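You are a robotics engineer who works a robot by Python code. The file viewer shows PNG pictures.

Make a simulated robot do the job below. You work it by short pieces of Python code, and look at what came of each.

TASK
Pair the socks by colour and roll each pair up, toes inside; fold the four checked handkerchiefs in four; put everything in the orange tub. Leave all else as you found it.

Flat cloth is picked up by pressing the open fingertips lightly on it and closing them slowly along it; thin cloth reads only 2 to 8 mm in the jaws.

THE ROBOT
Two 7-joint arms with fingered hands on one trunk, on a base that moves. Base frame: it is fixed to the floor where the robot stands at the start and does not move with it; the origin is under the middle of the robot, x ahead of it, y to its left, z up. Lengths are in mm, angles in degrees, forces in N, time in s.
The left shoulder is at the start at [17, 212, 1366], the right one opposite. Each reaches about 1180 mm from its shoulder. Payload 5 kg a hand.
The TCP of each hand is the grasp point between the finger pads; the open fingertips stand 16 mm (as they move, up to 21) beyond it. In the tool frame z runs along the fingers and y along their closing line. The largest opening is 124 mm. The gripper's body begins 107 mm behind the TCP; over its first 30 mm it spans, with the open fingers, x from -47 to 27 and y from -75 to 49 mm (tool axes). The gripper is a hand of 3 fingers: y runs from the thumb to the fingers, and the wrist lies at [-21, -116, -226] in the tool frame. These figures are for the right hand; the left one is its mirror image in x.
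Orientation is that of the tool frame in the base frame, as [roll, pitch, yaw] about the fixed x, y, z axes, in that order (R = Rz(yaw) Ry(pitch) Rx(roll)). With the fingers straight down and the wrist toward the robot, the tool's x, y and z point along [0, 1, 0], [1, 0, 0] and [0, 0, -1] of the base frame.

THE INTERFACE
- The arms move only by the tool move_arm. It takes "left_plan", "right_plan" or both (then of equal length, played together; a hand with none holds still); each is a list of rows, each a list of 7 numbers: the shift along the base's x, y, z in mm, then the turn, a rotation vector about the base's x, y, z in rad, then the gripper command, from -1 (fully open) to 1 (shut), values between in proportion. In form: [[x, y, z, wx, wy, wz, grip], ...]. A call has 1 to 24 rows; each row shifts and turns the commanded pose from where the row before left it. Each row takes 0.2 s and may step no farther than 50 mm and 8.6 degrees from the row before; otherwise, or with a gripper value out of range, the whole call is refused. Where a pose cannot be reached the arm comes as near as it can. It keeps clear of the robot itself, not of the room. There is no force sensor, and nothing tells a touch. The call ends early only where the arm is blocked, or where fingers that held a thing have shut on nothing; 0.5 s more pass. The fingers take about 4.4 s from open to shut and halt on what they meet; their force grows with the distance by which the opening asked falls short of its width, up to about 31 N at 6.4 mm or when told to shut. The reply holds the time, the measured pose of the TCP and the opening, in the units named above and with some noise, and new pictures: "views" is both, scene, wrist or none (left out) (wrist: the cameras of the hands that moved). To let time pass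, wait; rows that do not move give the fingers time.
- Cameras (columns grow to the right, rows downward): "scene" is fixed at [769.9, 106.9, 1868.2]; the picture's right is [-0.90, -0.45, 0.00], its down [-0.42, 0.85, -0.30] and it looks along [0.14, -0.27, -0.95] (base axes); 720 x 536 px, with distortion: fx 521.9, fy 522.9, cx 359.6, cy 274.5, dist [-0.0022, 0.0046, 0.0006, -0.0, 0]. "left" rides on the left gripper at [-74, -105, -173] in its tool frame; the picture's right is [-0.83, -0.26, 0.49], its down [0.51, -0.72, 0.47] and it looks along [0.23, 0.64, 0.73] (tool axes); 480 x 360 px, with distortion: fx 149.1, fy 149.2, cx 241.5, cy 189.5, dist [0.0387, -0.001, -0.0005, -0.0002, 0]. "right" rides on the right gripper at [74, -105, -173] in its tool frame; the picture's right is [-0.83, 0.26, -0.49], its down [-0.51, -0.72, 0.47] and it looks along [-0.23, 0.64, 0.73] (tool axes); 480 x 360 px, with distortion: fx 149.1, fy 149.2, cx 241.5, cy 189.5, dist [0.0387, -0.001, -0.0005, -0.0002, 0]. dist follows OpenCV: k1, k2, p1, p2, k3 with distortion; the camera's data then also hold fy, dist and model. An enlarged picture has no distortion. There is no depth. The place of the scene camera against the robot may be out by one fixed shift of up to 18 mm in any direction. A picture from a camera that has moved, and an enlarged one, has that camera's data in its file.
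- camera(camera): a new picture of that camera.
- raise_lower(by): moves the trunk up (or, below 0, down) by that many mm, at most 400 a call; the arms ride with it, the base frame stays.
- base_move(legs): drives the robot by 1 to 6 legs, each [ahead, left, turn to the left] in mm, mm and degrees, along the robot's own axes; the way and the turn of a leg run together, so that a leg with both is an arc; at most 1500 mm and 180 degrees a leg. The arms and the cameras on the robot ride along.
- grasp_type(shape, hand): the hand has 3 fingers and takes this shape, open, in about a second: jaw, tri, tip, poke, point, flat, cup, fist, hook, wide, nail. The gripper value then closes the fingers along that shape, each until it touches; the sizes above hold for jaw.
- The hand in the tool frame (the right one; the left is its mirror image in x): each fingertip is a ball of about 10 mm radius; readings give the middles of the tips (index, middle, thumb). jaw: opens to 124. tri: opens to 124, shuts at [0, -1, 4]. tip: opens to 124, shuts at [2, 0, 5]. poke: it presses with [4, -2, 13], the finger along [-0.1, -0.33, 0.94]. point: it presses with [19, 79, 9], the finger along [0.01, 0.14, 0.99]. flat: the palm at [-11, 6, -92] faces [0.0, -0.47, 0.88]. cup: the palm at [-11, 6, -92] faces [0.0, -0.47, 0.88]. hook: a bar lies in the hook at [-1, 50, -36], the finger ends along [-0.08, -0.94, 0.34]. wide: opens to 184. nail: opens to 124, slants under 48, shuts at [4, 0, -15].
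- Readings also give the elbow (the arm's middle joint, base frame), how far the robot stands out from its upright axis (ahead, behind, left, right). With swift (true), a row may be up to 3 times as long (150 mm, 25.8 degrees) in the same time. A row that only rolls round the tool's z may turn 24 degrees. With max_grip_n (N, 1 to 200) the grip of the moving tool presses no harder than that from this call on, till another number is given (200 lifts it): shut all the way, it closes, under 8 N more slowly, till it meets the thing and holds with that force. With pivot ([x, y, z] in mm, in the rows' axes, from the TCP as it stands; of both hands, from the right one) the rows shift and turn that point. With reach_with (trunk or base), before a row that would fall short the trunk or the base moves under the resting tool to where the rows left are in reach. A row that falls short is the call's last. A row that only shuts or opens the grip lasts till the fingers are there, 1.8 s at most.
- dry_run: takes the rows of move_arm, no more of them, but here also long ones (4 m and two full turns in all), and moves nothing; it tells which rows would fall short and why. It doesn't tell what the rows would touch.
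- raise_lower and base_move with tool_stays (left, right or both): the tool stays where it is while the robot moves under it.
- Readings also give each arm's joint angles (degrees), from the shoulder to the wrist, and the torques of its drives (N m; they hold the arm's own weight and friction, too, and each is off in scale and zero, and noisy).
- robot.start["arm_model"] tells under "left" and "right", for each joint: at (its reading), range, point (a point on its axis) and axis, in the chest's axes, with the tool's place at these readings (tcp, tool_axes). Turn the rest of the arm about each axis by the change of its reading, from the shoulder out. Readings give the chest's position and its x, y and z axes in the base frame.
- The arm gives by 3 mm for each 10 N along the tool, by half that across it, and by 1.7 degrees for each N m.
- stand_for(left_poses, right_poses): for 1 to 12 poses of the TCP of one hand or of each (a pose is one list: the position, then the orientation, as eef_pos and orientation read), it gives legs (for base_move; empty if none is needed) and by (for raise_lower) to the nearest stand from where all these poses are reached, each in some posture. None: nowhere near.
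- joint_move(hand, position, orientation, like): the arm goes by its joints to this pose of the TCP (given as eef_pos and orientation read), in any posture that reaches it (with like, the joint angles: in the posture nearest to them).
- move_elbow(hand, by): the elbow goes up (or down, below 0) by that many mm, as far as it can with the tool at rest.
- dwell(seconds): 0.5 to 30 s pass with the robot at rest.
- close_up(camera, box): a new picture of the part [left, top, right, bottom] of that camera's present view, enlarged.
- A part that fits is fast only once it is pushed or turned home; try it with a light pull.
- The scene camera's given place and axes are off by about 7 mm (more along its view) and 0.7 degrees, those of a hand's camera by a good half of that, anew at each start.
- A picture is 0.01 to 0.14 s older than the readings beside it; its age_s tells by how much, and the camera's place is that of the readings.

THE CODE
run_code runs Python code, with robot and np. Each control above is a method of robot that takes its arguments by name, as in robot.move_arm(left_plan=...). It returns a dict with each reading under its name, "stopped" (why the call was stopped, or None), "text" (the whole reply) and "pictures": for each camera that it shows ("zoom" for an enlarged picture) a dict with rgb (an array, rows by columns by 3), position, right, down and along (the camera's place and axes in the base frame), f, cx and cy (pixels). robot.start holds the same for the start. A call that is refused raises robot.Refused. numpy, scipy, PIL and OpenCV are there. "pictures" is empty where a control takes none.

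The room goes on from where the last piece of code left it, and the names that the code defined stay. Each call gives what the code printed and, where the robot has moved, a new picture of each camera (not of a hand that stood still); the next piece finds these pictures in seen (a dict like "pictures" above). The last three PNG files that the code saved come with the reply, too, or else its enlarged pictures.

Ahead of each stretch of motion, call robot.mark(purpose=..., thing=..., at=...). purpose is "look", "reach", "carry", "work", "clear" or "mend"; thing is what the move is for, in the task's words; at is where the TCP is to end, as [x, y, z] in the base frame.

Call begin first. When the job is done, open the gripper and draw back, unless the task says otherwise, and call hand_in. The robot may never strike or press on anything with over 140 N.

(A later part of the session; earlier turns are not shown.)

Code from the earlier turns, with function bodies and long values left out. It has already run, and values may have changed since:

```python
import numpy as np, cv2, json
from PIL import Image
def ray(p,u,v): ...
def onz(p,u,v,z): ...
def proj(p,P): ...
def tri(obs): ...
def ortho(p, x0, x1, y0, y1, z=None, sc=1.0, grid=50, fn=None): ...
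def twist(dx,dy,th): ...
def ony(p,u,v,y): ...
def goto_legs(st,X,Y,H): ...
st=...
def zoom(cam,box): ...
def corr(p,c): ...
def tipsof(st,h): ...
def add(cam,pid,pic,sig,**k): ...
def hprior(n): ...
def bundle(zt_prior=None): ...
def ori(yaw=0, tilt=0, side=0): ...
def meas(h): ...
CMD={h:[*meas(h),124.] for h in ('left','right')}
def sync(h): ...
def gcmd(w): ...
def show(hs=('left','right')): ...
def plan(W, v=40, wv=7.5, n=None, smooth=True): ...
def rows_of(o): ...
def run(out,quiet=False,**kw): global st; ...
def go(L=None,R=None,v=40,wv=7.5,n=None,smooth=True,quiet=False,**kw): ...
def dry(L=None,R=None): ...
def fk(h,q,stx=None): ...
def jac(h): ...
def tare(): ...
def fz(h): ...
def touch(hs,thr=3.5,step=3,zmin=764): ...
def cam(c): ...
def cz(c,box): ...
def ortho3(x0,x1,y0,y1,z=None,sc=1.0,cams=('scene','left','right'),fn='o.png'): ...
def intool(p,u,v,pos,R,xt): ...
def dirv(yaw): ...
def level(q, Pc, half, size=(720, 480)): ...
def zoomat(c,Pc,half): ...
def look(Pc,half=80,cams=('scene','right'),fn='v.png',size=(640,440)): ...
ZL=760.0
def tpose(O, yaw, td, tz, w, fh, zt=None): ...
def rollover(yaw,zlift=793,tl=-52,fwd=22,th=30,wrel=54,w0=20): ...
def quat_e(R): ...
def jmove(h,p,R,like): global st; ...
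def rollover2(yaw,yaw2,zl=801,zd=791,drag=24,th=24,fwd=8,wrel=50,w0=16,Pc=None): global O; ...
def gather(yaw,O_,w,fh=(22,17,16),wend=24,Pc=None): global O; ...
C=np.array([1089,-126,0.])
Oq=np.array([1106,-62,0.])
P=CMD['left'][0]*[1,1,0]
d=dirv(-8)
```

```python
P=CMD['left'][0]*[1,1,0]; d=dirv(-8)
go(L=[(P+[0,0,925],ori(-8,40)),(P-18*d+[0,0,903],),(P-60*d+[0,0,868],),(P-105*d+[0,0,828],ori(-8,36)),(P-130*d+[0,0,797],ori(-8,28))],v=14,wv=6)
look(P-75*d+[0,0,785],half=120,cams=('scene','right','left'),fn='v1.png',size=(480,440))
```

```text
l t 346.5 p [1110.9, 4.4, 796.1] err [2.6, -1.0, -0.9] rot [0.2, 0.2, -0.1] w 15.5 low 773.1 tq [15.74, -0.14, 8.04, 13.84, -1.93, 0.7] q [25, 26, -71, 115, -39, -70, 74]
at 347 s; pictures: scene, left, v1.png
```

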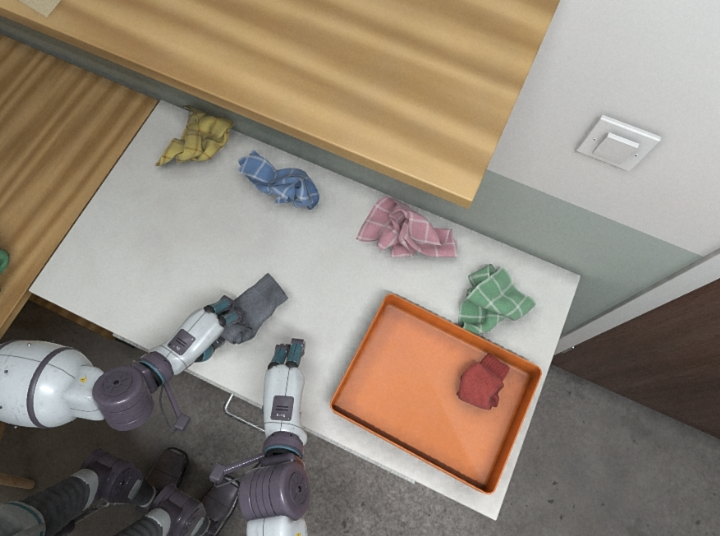

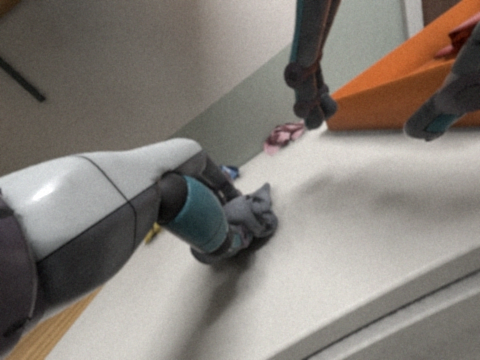

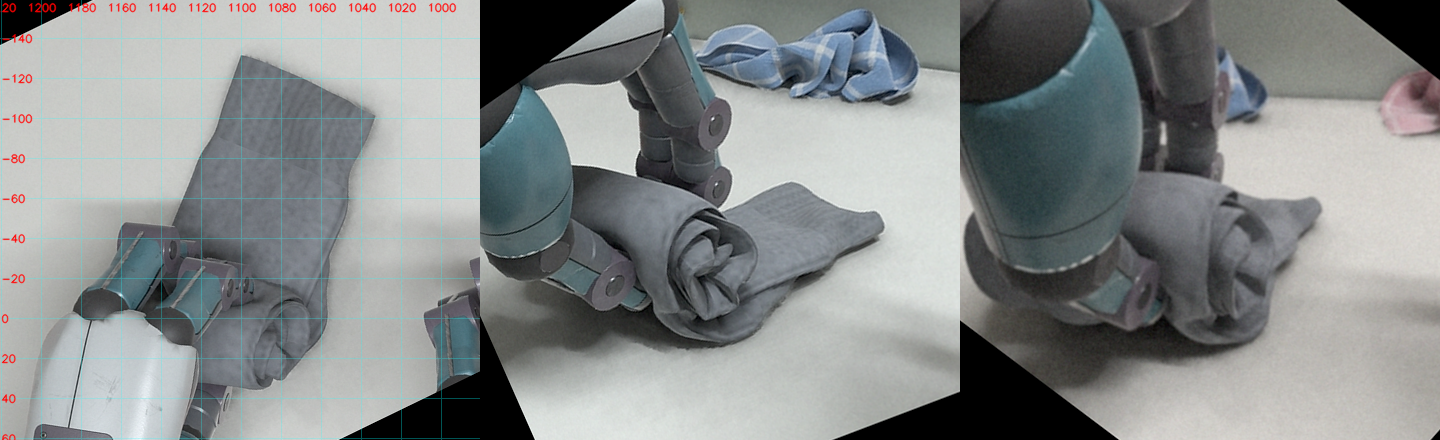

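```python
P=CMD['left'][0]*[1,1,0]; yaw=-21; d=dirv(yaw)
go(L=[(P+12*d+[0,0,797],ori(-16,-10)),(P+30*d+[0,0,797],ori(yaw,-52))],wv=7)
look(P+50*d+[0,0,785],half=100,cams=('scene','right'),fn='v0.png')
O=tipsof(st,'left')[2].copy(); CMD['left'][2]=16; h0=O[2]-ZL; print(h0)
go(L=[tpose(O,yaw,12,h0-1,28,24),tpose(O,yaw,32,42,50,25)],n=[3,5],quiet=True)
look(P+50*d+[0,0,785],half=100,cams=('scene','right'),fn='v1.png')
go(L=[tpose(O,yaw,30,66,66,66),tpose(O,yaw,-10,62,80,90)],n=[4,4])
look(P+50*d+[0,0,785],half=100,cams=('scene','right'),fn='v2.png')
```

```text
l t 349.6 p [1100.3, -23.3, 795.3] err [2.8, -0.7, -1.7] rot [0.4, 0.1, -0.1] w 15.7 low 770.2 tq [35.45, -4.99, 13.71, 10.75, 0.22, -0.1] q [56, 9, -68, 78, 54, -103, 39]
48.7767686646672
l t 354.2 p [1095.0, -44.4, 838.8] err [3.0, -0.4, -1.1] rot [0.0, -0.1, -0.2] w 78.5 low 810.3 tq [25.46, 0.84, 13.01, 12.0, -1.73, 0.81] q [44, 29, -77, 117, -8, -68, 66]
at 354 s; pictures: scene, left, v0.png, v1.png, v2.png
```

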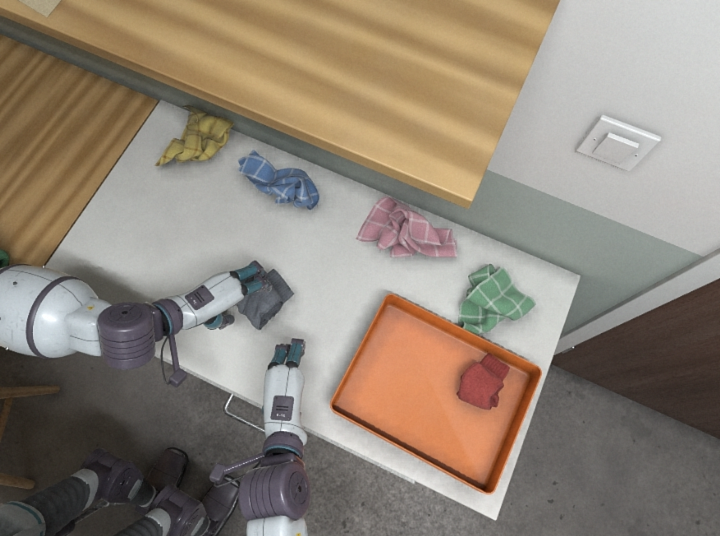

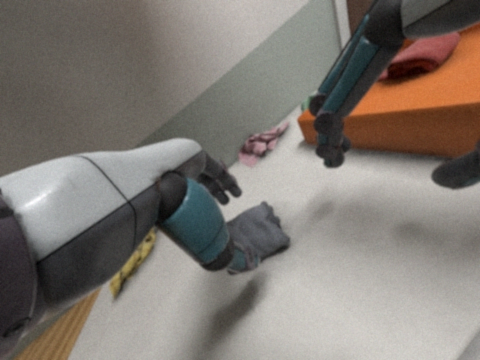

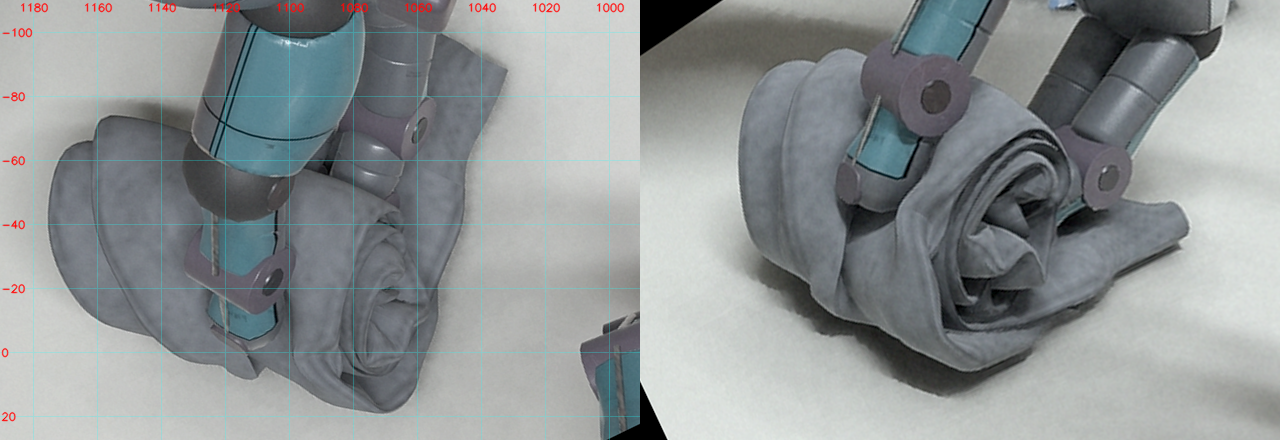

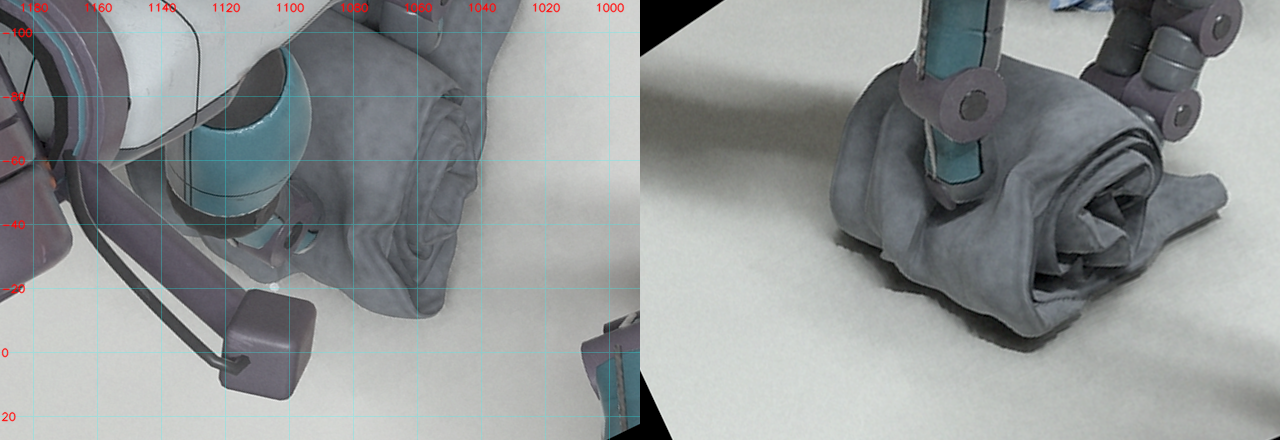

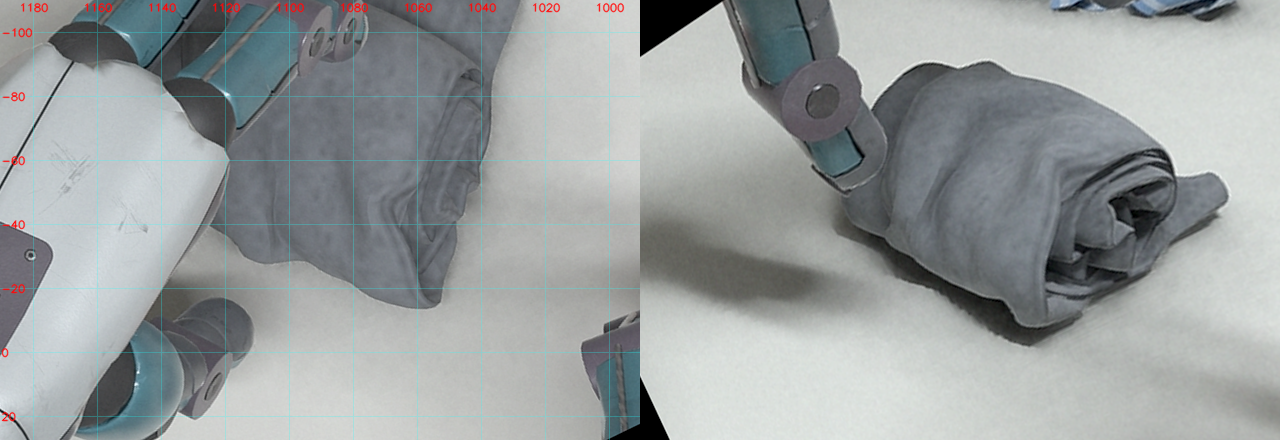

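```python
robot.mark(purpose='reach',thing='grey socks',at=[1082,-68,779])
go(L=[([1200,-60,880],ori(-25,8),70),([1330,-110,890],ori(-20,0),60)],R=[([985,10,865],ori(5,14),95),([1080,-65,848],ori(-21,0),122)],v=22)
ortho3(1000,1190,-180,20,z=778,sc=2.3)
```

```text
l t 357.9 p [1332.6, -110.5, 889.2] err [2.6, -0.5, -0.8] rot [0.2, 0.2, -0.1] w 59.8 low 874.3 tq [29.99, 10.68, 17.67, 6.99, -1.08, 0.87] q [57, 52, -72, 118, 33, -60, 50]
r t 357.9 p [1080.6, -64.7, 847.9] err [0.6, 0.3, -0.1] rot [-0.1, -0.1, -0.2] w 121.7 low 832.8 tq [18.14, 1.12, 4.23, 15.24, -0.62, 1.19] q [14, 12, -25, 120, -14, -93, 45]
at 358 s; pictures: scene, right, left, o.png
```

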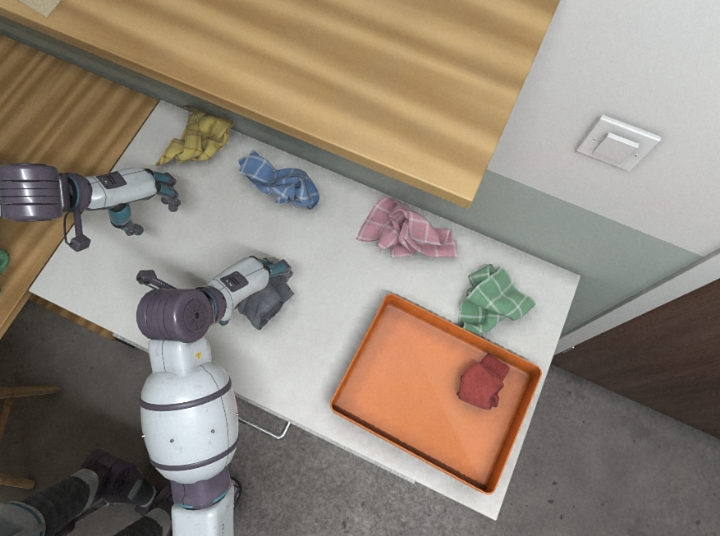

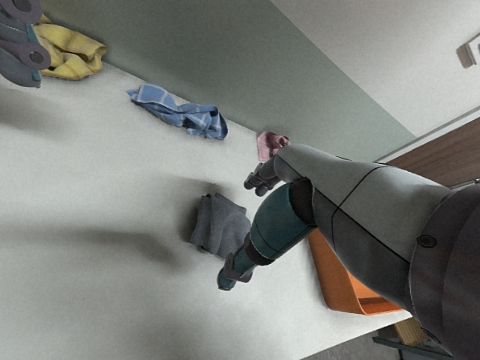

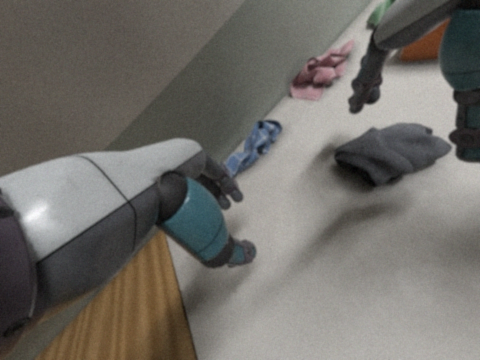

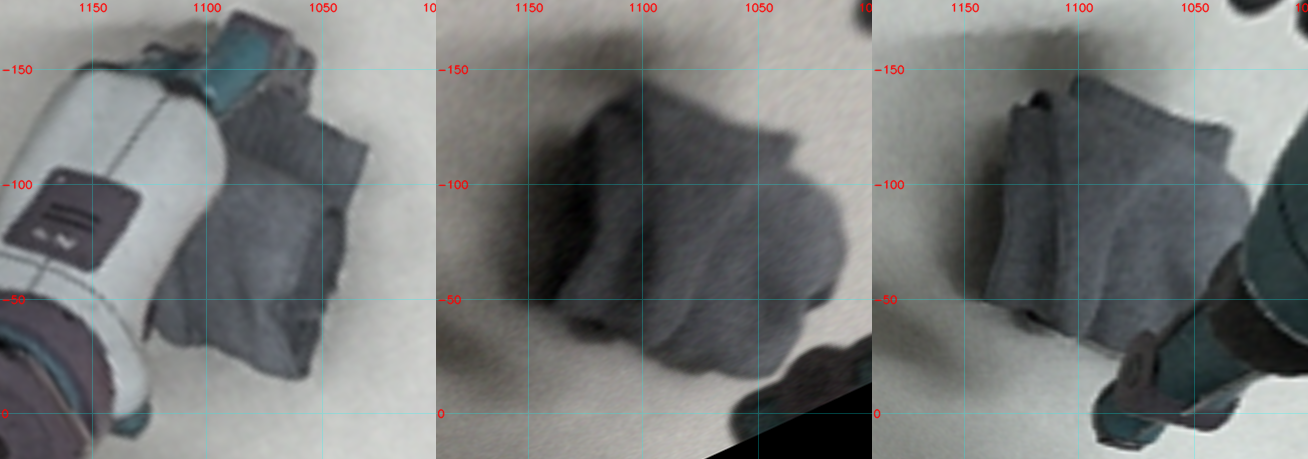

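```python
go(R=[([1085,-71,820],ori(-22,-1),96)],n=[5],quiet=True); tare()
go(R=[([1085,-71,777],)],v=12); print(fz('right'))
robot.mark(purpose='carry',thing='grey socks',at=[585,-5,795])
go(R=[([1091,-58,776.5],None,34)],n=[11]); print(fz('right'))
go(R=[([1085,-58,835],)],v=14)
look([1085,-58,830],half=90,cams=('left','right'),fn='v1.png')
```

```text
r t 360.7 p [1086.0, -70.9, 777.7] err [1.0, 0.1, 0.7] rot [-0.2, 0.1, 0.0] w 96.8 low 761.6 tq [16.81, 2.98, 5.1, 14.75, -0.41, 0.86] q [13, 13, -27, 113, -15, -86, 50]
1.3
r t 363.4 p [1090.9, -58.6, 776.9] err [-0.1, -0.6, 0.4] rot [-0.2, -0.0, -0.0] w 39.2 low 761.5 tq [15.07, 1.66, 4.82, 14.54, -0.42, 0.88] q [12, 13, -27, 114, -16, -86, 50]
2.1
r t 365.1 p [1085.5, -58.1, 835.3] err [0.5, -0.1, 0.3] rot [-0.1, -0.1, -0.0] w 26.3 low 819.4 tq [18.13, 1.63, 4.74, 15.36, -0.6, 0.9] q [14, 13, -26, 120, -14, -93, 47]
at 365 s; pictures: scene, right, v1.png
```

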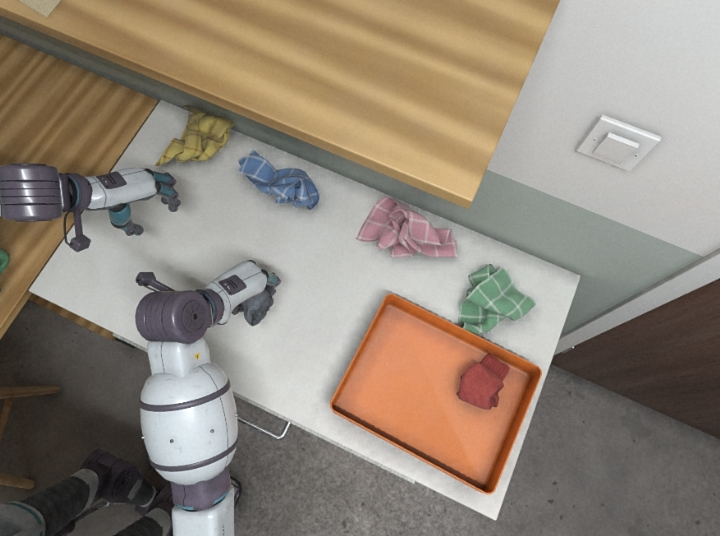

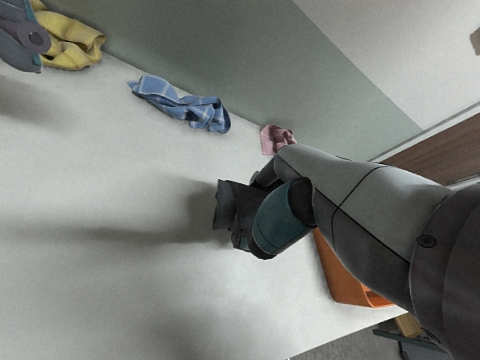

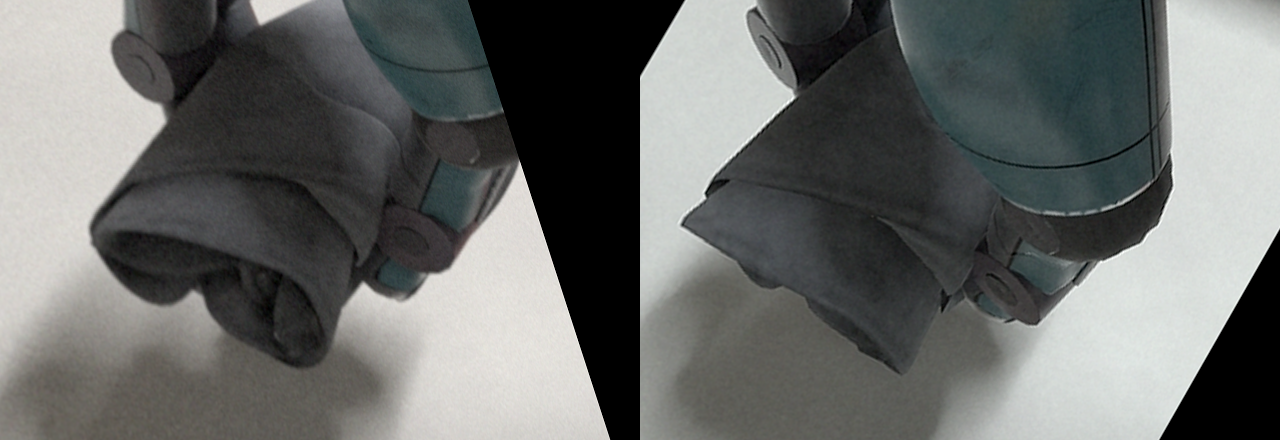

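```python
HP={}
HP['blueR']=cz('right',[115,55,245,153]); HP['blueL']=cz('left',[205,105,305,180])
go(R=[([980,-40,885],ori(-20,2)),([700,-10,895],ori(-18,6)),([588,-2,860],ori(-18,6)),([586,-3,792],ori(-18,3))],v=[35,40,30,14])
look([586,-10,790],half=100,cams=('scene','right','left'),fn='v1.png',size=(480,420))
```

```text
r t 370.4 p [585.2, -2.6, 791.9] err [-0.8, 0.4, -0.1] rot [0.1, -0.1, 0.1] w 18.7 low 777.7 tq [6.67, 28.1, 15.12, 11.53, 0.06, 1.42] q [-13, 44, 18, 104, 33, -51, 20]
at 370 s; pictures: scene, right, v1.png
```

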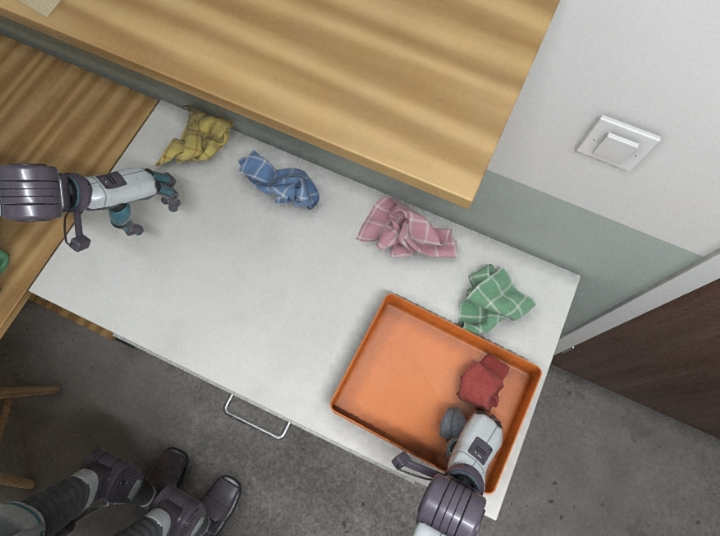

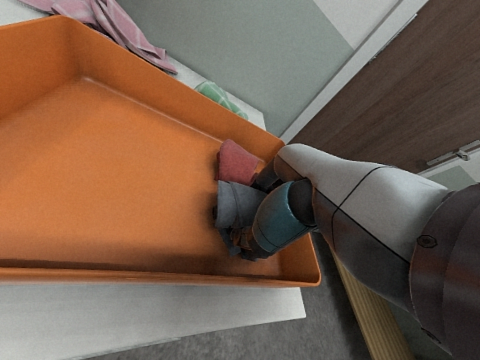

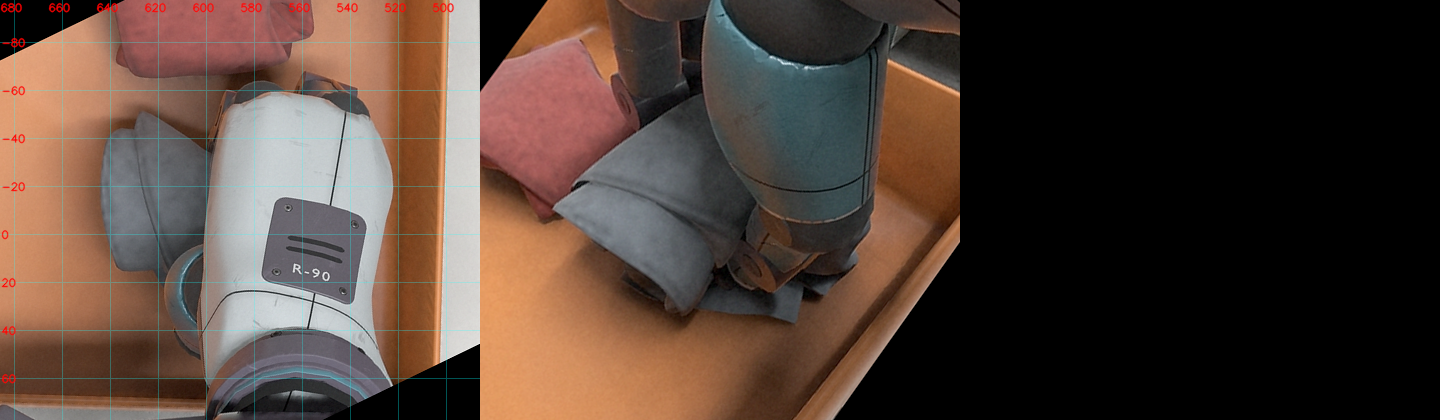

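```python
robot.mark(purpose='mend',thing='grey socks',at=[605,2,795])
r_=dry(R=[([590,-3,860],ori(-30,8)),([590,2,900],ori(-88,25)),([650,2,800],ori(-88,25)),([605,2,795],ori(-88,-25))])
go(R=[([590,-3,860],ori(-30,8)),([592,2,895],ori(-88,22))],v=20)
look([592,2,850],half=110,cams=('scene','right'),fn='v1.png')
```

```text
every row is in reach
right fingertips at the last pose, as now bent (base frame): [[591.0, -6.0, 783.0], [588.0, 17.0, 783.0], [624.0, 3.0, 801.0]]
r t 373.2 p [591.4, 1.7, 896.0] err [-0.6, -0.3, 1.0] rot [-0.4, 0.1, 0.1] w 18.7 low 876.2 tq [15.09, 18.36, 7.17, 14.85, -1.19, 0.82] q [8, 18, 13, 113, -39, -97, 66]
at 374 s; pictures: scene, right, v1.png
```

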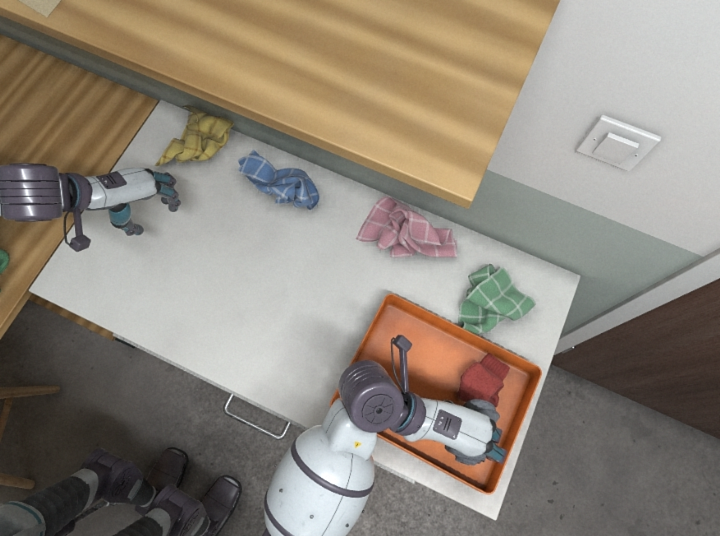

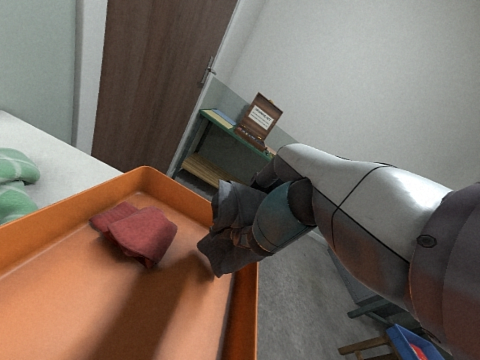

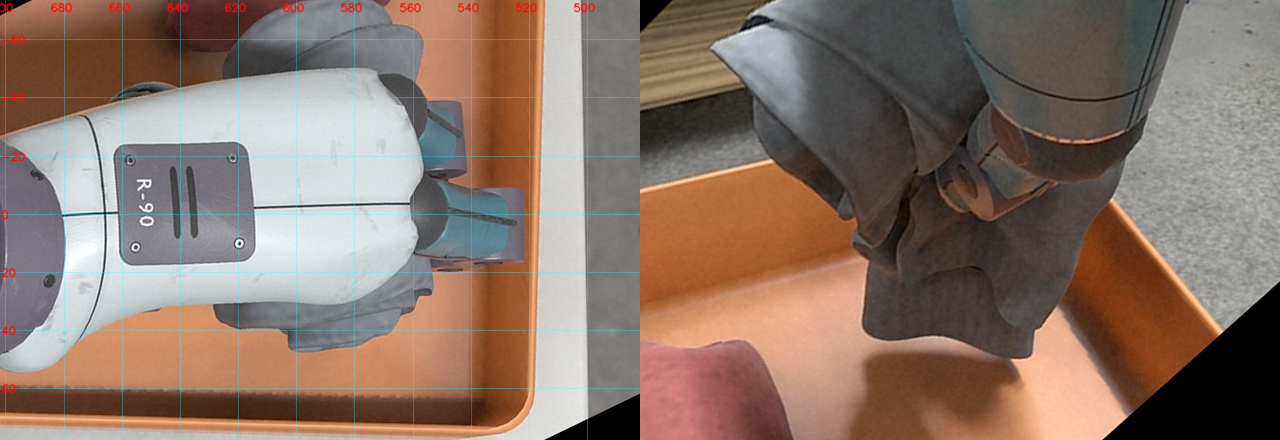

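```python
go(R=[([560,2,897],ori(-88,32)),([566,2,880],),([598,2,850],),([640,2,818],),([660,2,802],ori(-88,26))],v=13,wv=6)
look([610,2,790],half=110,cams=('scene','right'),fn='v0.png')
go(R=[([648,2,802],ori(-88,-5)),([628,2,802],ori(-88,-40))],wv=7)
look([610,2,790],half=110,cams=('scene','right'),fn='v1.png')
```

```text
r t 377.4 p [659.5, 1.5, 802.3] err [-0.5, -0.5, 0.3] rot [-0.1, -0.2, 0.1] w 18.7 low 781.4 tq [13.45, 12.1, 5.4, 16.01, -1.47, 0.41] q [5, 13, 5, 106, -49, -93, 78]
r t 379.9 p [626.8, 1.7, 801.6] err [-1.2, -0.3, -0.4] rot [-0.2, -0.2, -0.2] w 18.7 low 774.6 tq [20.75, 22.18, 2.31, 14.4, 0.29, 0.12] q [21, 15, 39, 93, 8, -113, 50]
at 380 s; pictures: scene, right, v0.png, v1.png
```

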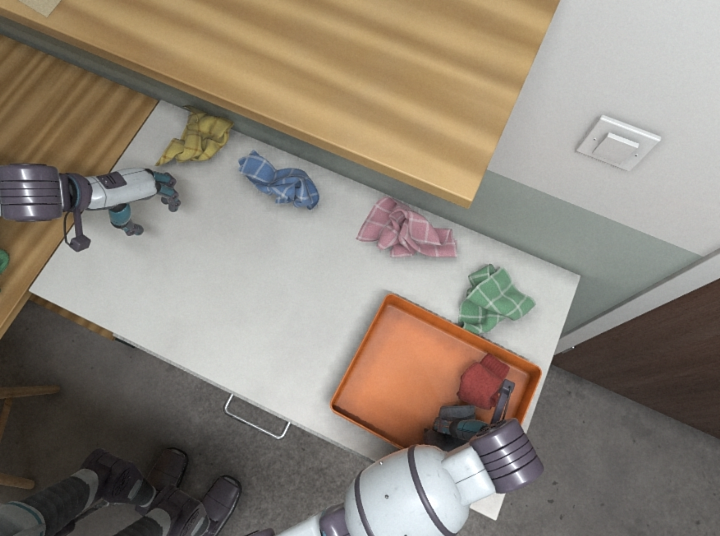

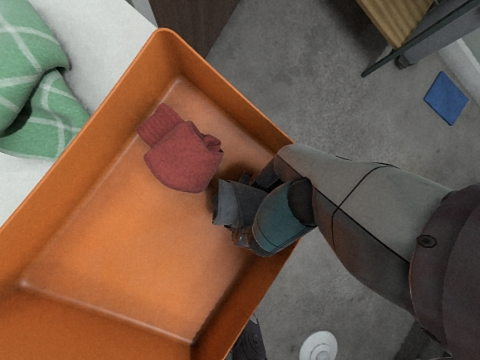

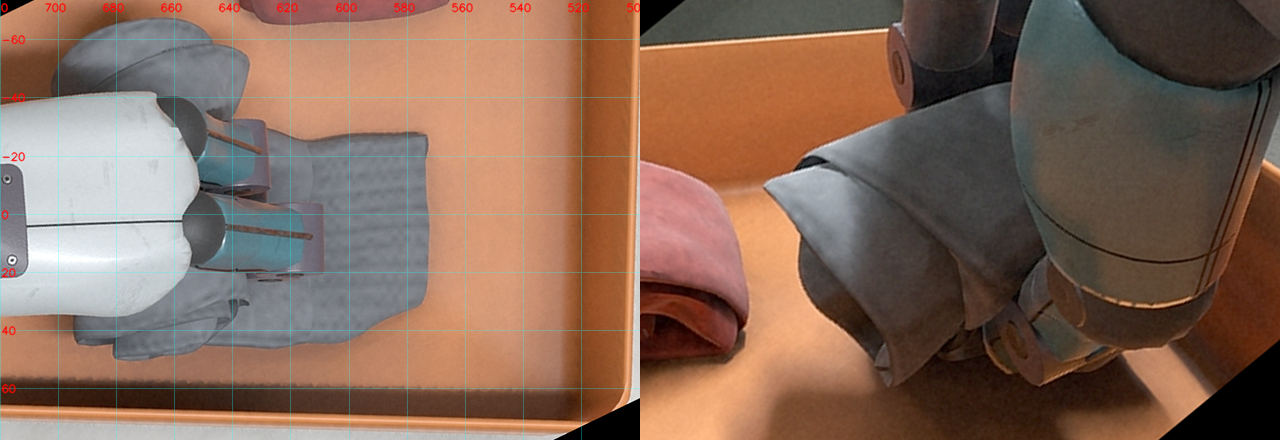

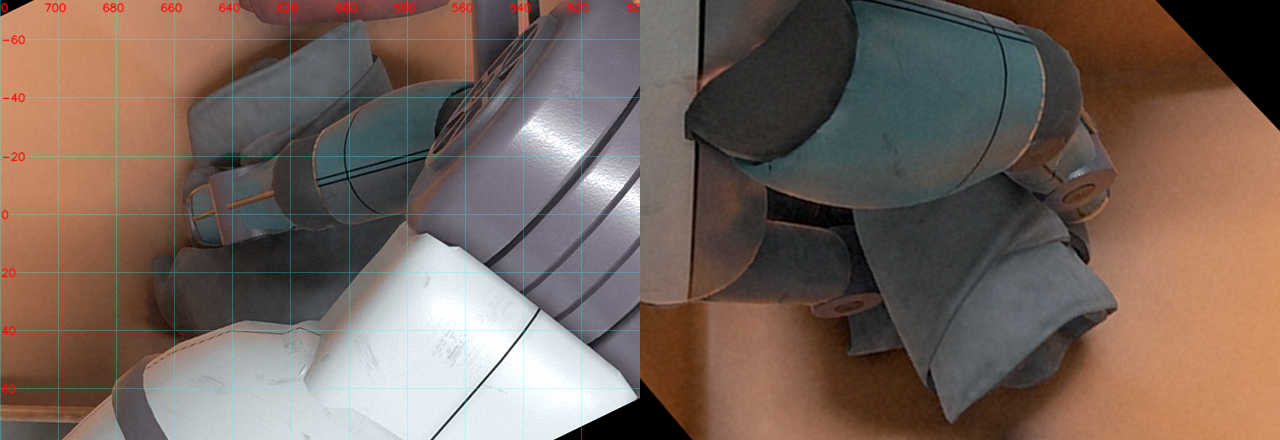

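```python
robot.mark(purpose='clear',thing='grey socks',at=[700,-20,900])
O=tipsof(st,'right')[2].copy(); print(O); CMD['right'][2]=19; h0=O[2]-766
go(R=[tpose(O,-88,12,h0,30,25,766),tpose(O,-88,30,43,46,26,766)],n=[3,4],quiet=True)
go(R=[tpose(O,-88,28,75,56,72,766),([700,-10,905],ori(-45,5),60)],n=[4,5],v=25)
look([600,-50,790],half=150,cams=('scene','right'),fn='v1.png',size=(640,600))
```

```text
[643.94760796   2.17940422 813.2163554 ]
r t 385.1 p [699.3, -9.8, 904.2] err [-0.7, 0.2, -0.8] rot [0.1, 0.3, 0.2] w 58.9 low 887.6 tq [11.97, 17.92, 8.28, 13.55, -0.57, 1.18] q [1, 23, 16, 126, -1, -88, 38]
at 385 s; pictures: scene, right, v1.png
```

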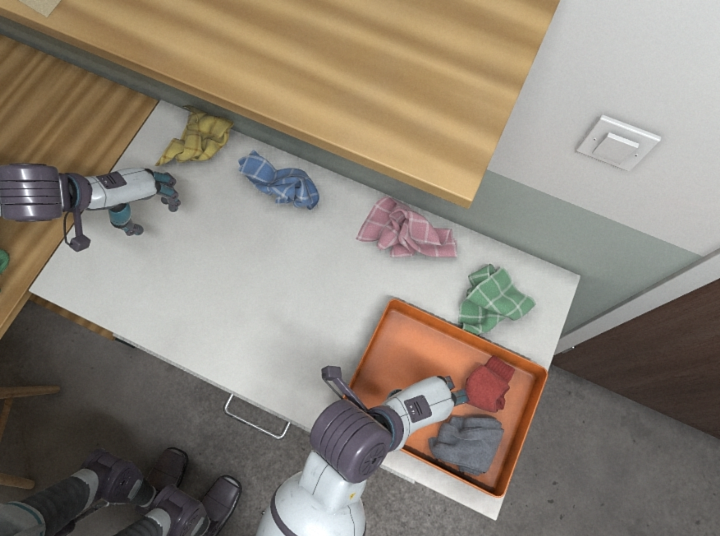

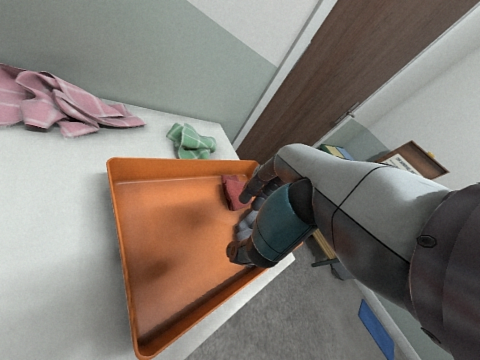

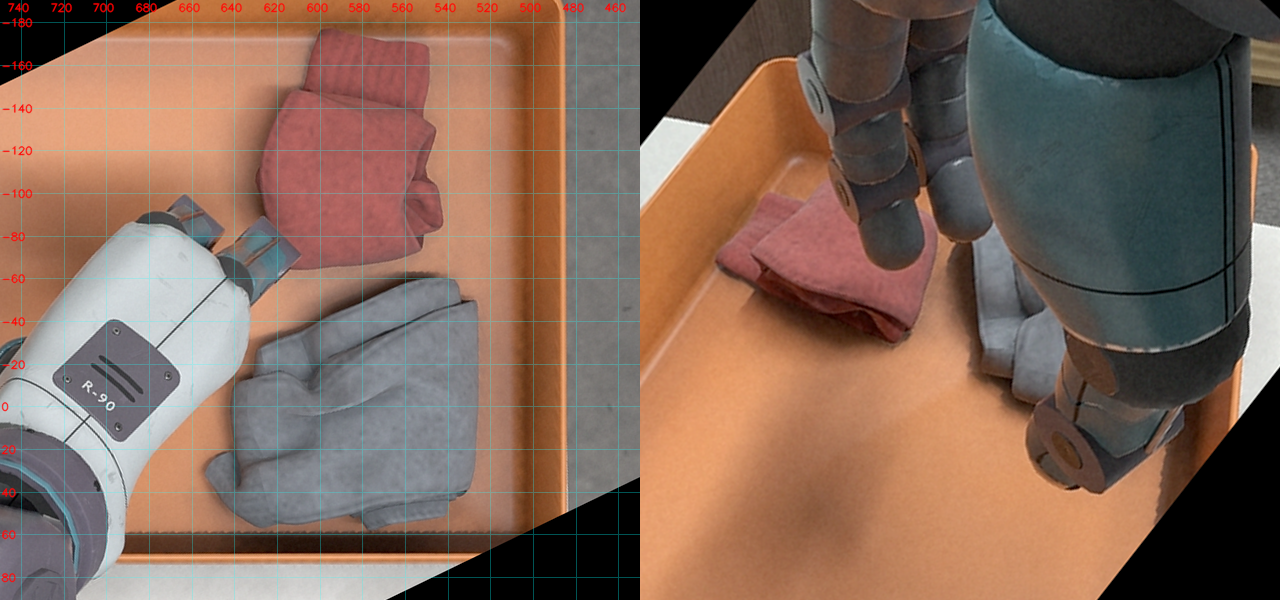

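```python
a=cz('scene',[405,385,525,485])
Image.fromarray((255*(a['rgb']/255.)**0.85).astype(np.uint8)).save('v1.png')
a=cz('right',[200,190,290,275])
Image.fromarray(cv2.resize((255*(a['rgb']/255.)**0.7).astype(np.uint8),None,fx=1.5,fy=1.5)).save('v2.png')
```

```text
at 385 s; pictures: v1.png, v2.png
```

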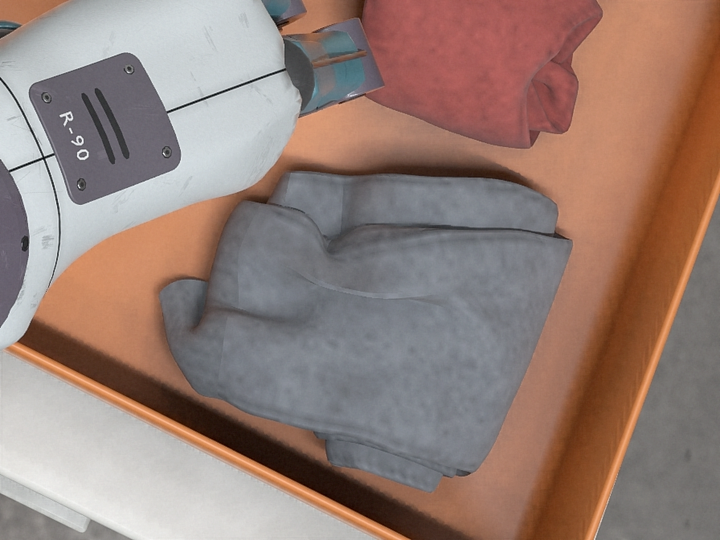

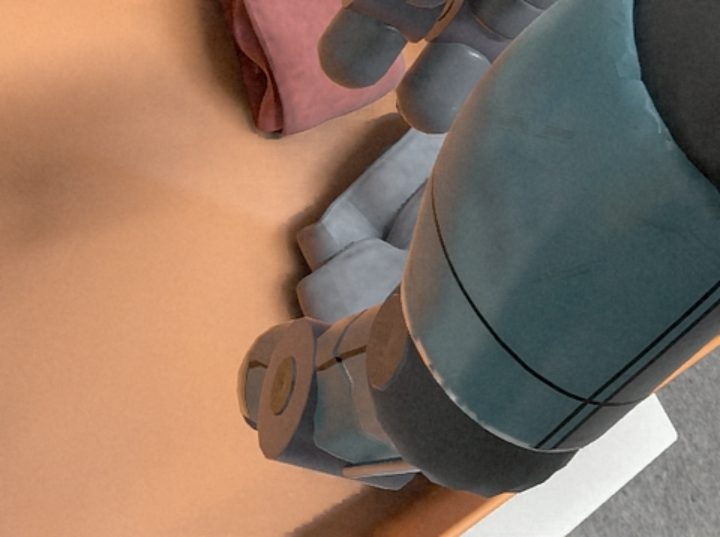

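```python
robot.mark(purpose='work',thing='grey socks',at=[612,12,786])
go(R=[([700,12,835],ori(-80,18),20),([690,14,786],ori(-88,22),6)],n=[7,4],quiet=True)
go(R=[([640,14,786],)],v=12)
look([590,0,790],half=110,cams=('scene','right'),fn='v0.png')
go(R=[([612,14,786],)],v=8)
look([580,0,790],half=110,cams=('scene','right'),fn='v1.png')
```

```text
r t 389.2 p [639.3, 14.4, 786.1] err [-0.7, 0.4, 0.1] rot [0.1, -0.3, -0.0] w 5.2 low 767.7 tq [12.85, 13.84, 5.47, 14.86, -1.43, 0.67] q [4, 15, 7, 106, -43, -92, 78]
r t 390.4 p [611.3, 13.9, 786.4] err [-0.7, -0.1, 0.4] rot [0.0, -0.3, -0.0] w 5.2 low 768.0 tq [13.02, 15.44, 6.41, 15.46, -1.44, 0.41] q [4, 16, 9, 105, -41, -90, 78]
at 390 s; pictures: scene, right, v0.png, v1.png
```

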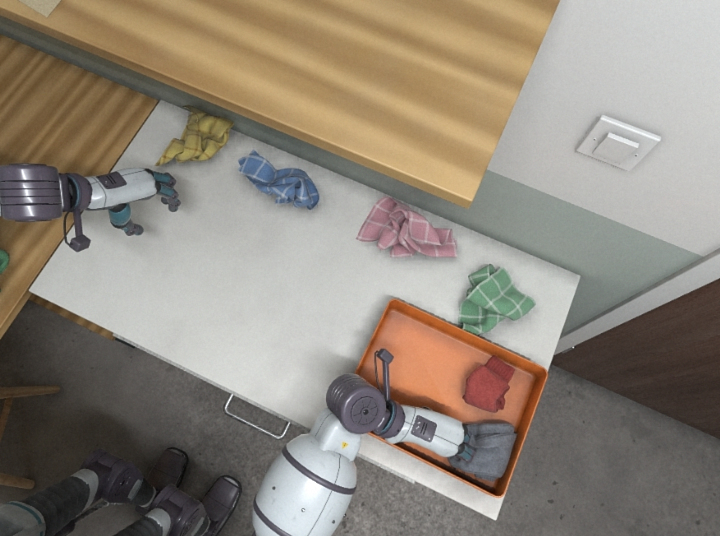

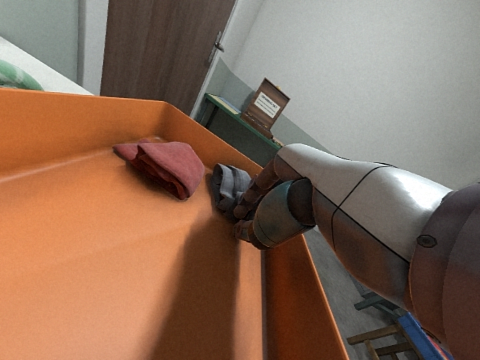

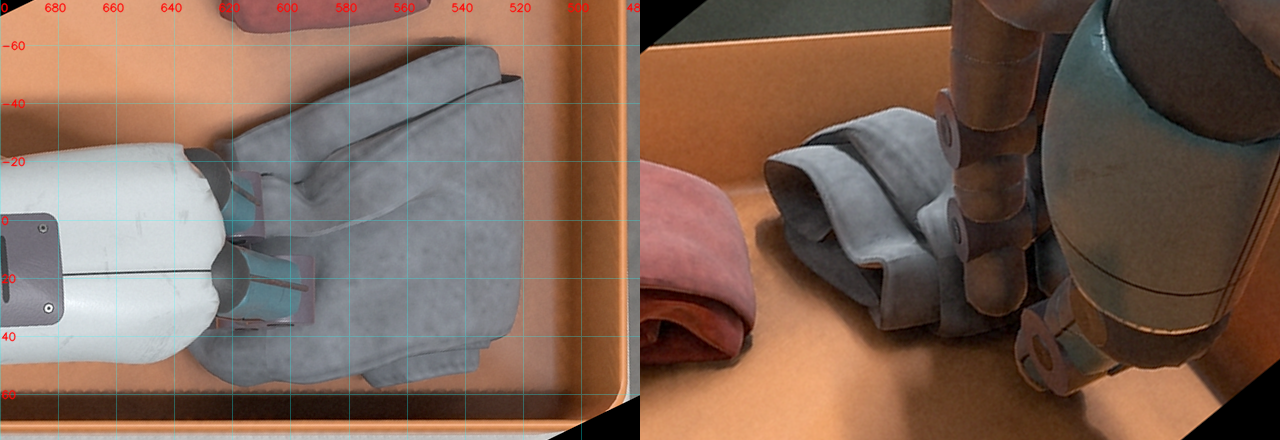

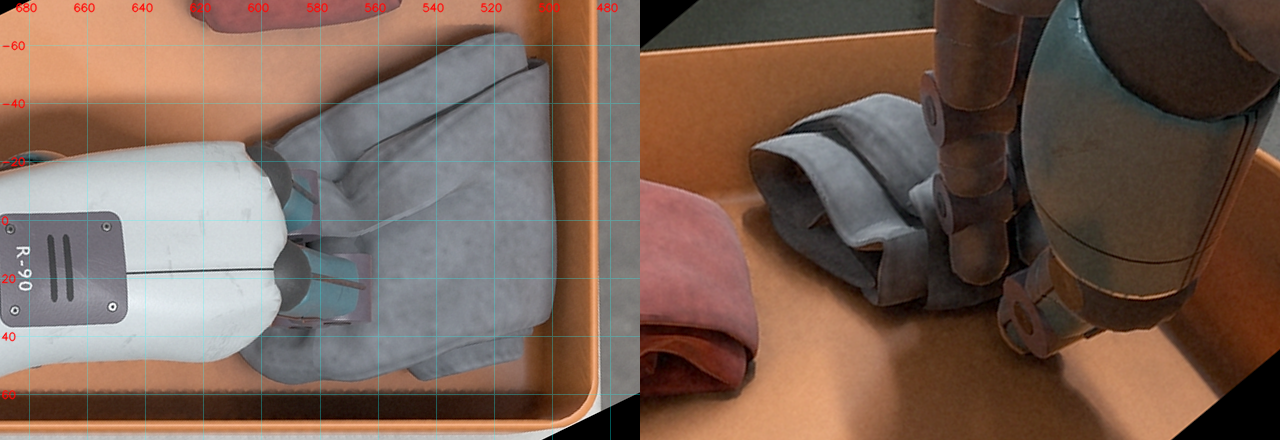

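```python
go(R=[([590,14,787],)],v=7)
look([570,0,790],half=100,cams=('scene','right'),fn='v0.png')
robot.mark(purpose='clear',thing='grey socks',at=[700,-60,900])
go(R=[([612,14,792],),([680,-20,880],ori(-70,15),30)],v=[12,25])
look([570,0,790],half=100,cams=('scene','right'),fn='v1.png')
```

```text
r t 391.8 p [589.9, 14.1, 787.0] err [-0.1, 0.1, 0.0] rot [0.0, -0.2, -0.0] w 5.2 low 768.6 tq [13.04, 16.09, 7.04, 15.46, -1.36, 0.47] q [4, 17, 10, 104, -40, -89, 78]
r t 393.6 p [679.1, -19.7, 880.2] err [-0.9, 0.3, 0.2] rot [0.2, 0.1, 0.2] w 28.6 low 859.4 tq [13.11, 14.98, 7.61, 14.33, -1.05, 0.95] q [5, 20, 8, 120, -27, -93, 61]
at 394 s; pictures: scene, right, v0.png, v1.png
```

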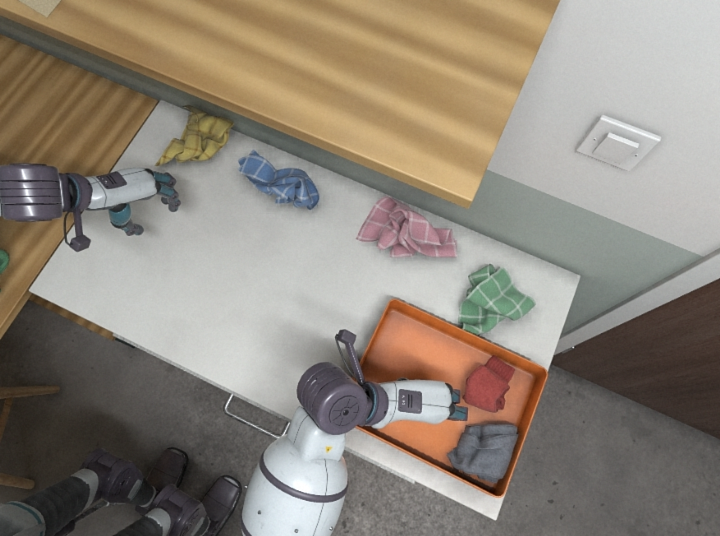

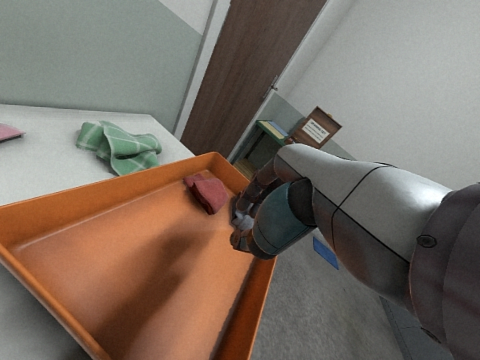

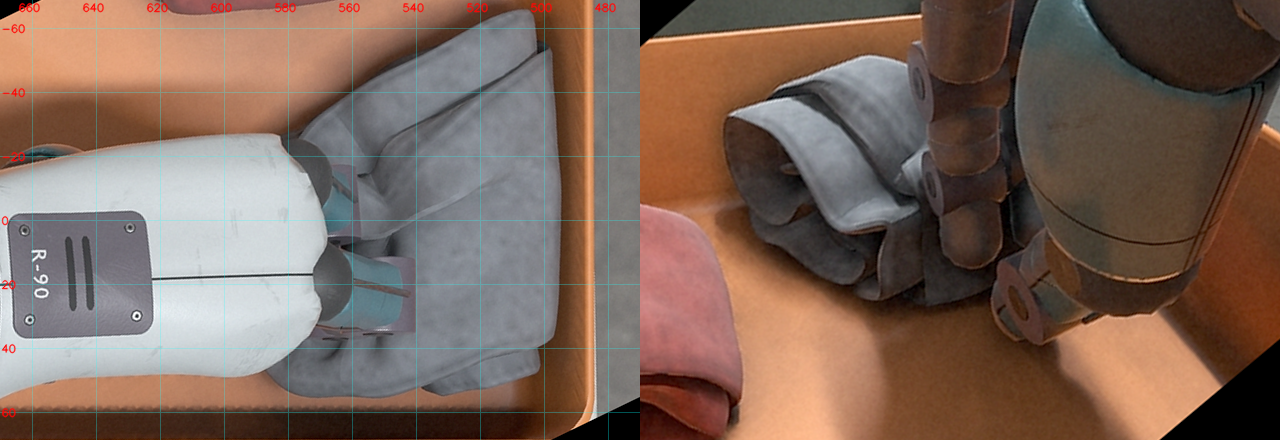

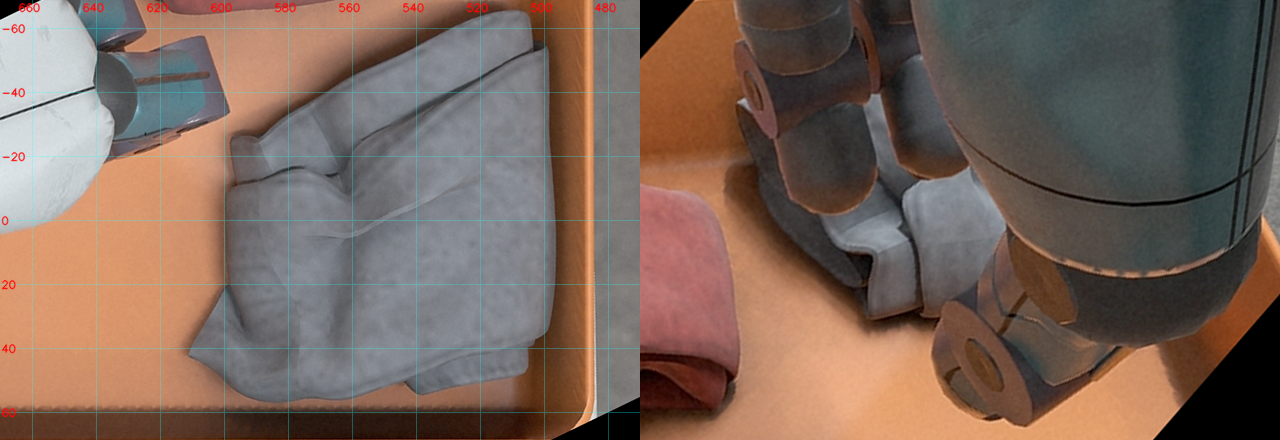

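```python
def save(q,fn,g=0.85,k=1):
    im=(255*(q['rgb']/255.)**g).astype(np.uint8)
    if k!=1: im=cv2.resize(im,None,fx=k,fy=k,interpolation=cv2.INTER_CUBIC)
    Image.fromarray(im).save(fn)
HP['greenS']=cz('scene',[437,250,557,340]); HP['greenR']=cz('right',[65,105,175,187]); HP['pinkS']=cz('scene',[348,185,468,275])
save(HP['greenS'],'v0.png',k=1.3); save(HP['greenR'],'v1.png',k=1.8); save(HP['pinkS'],'v2.png',k=1.3)
```

```text
at 394 s; pictures: v0.png, v1.png, v2.png
```

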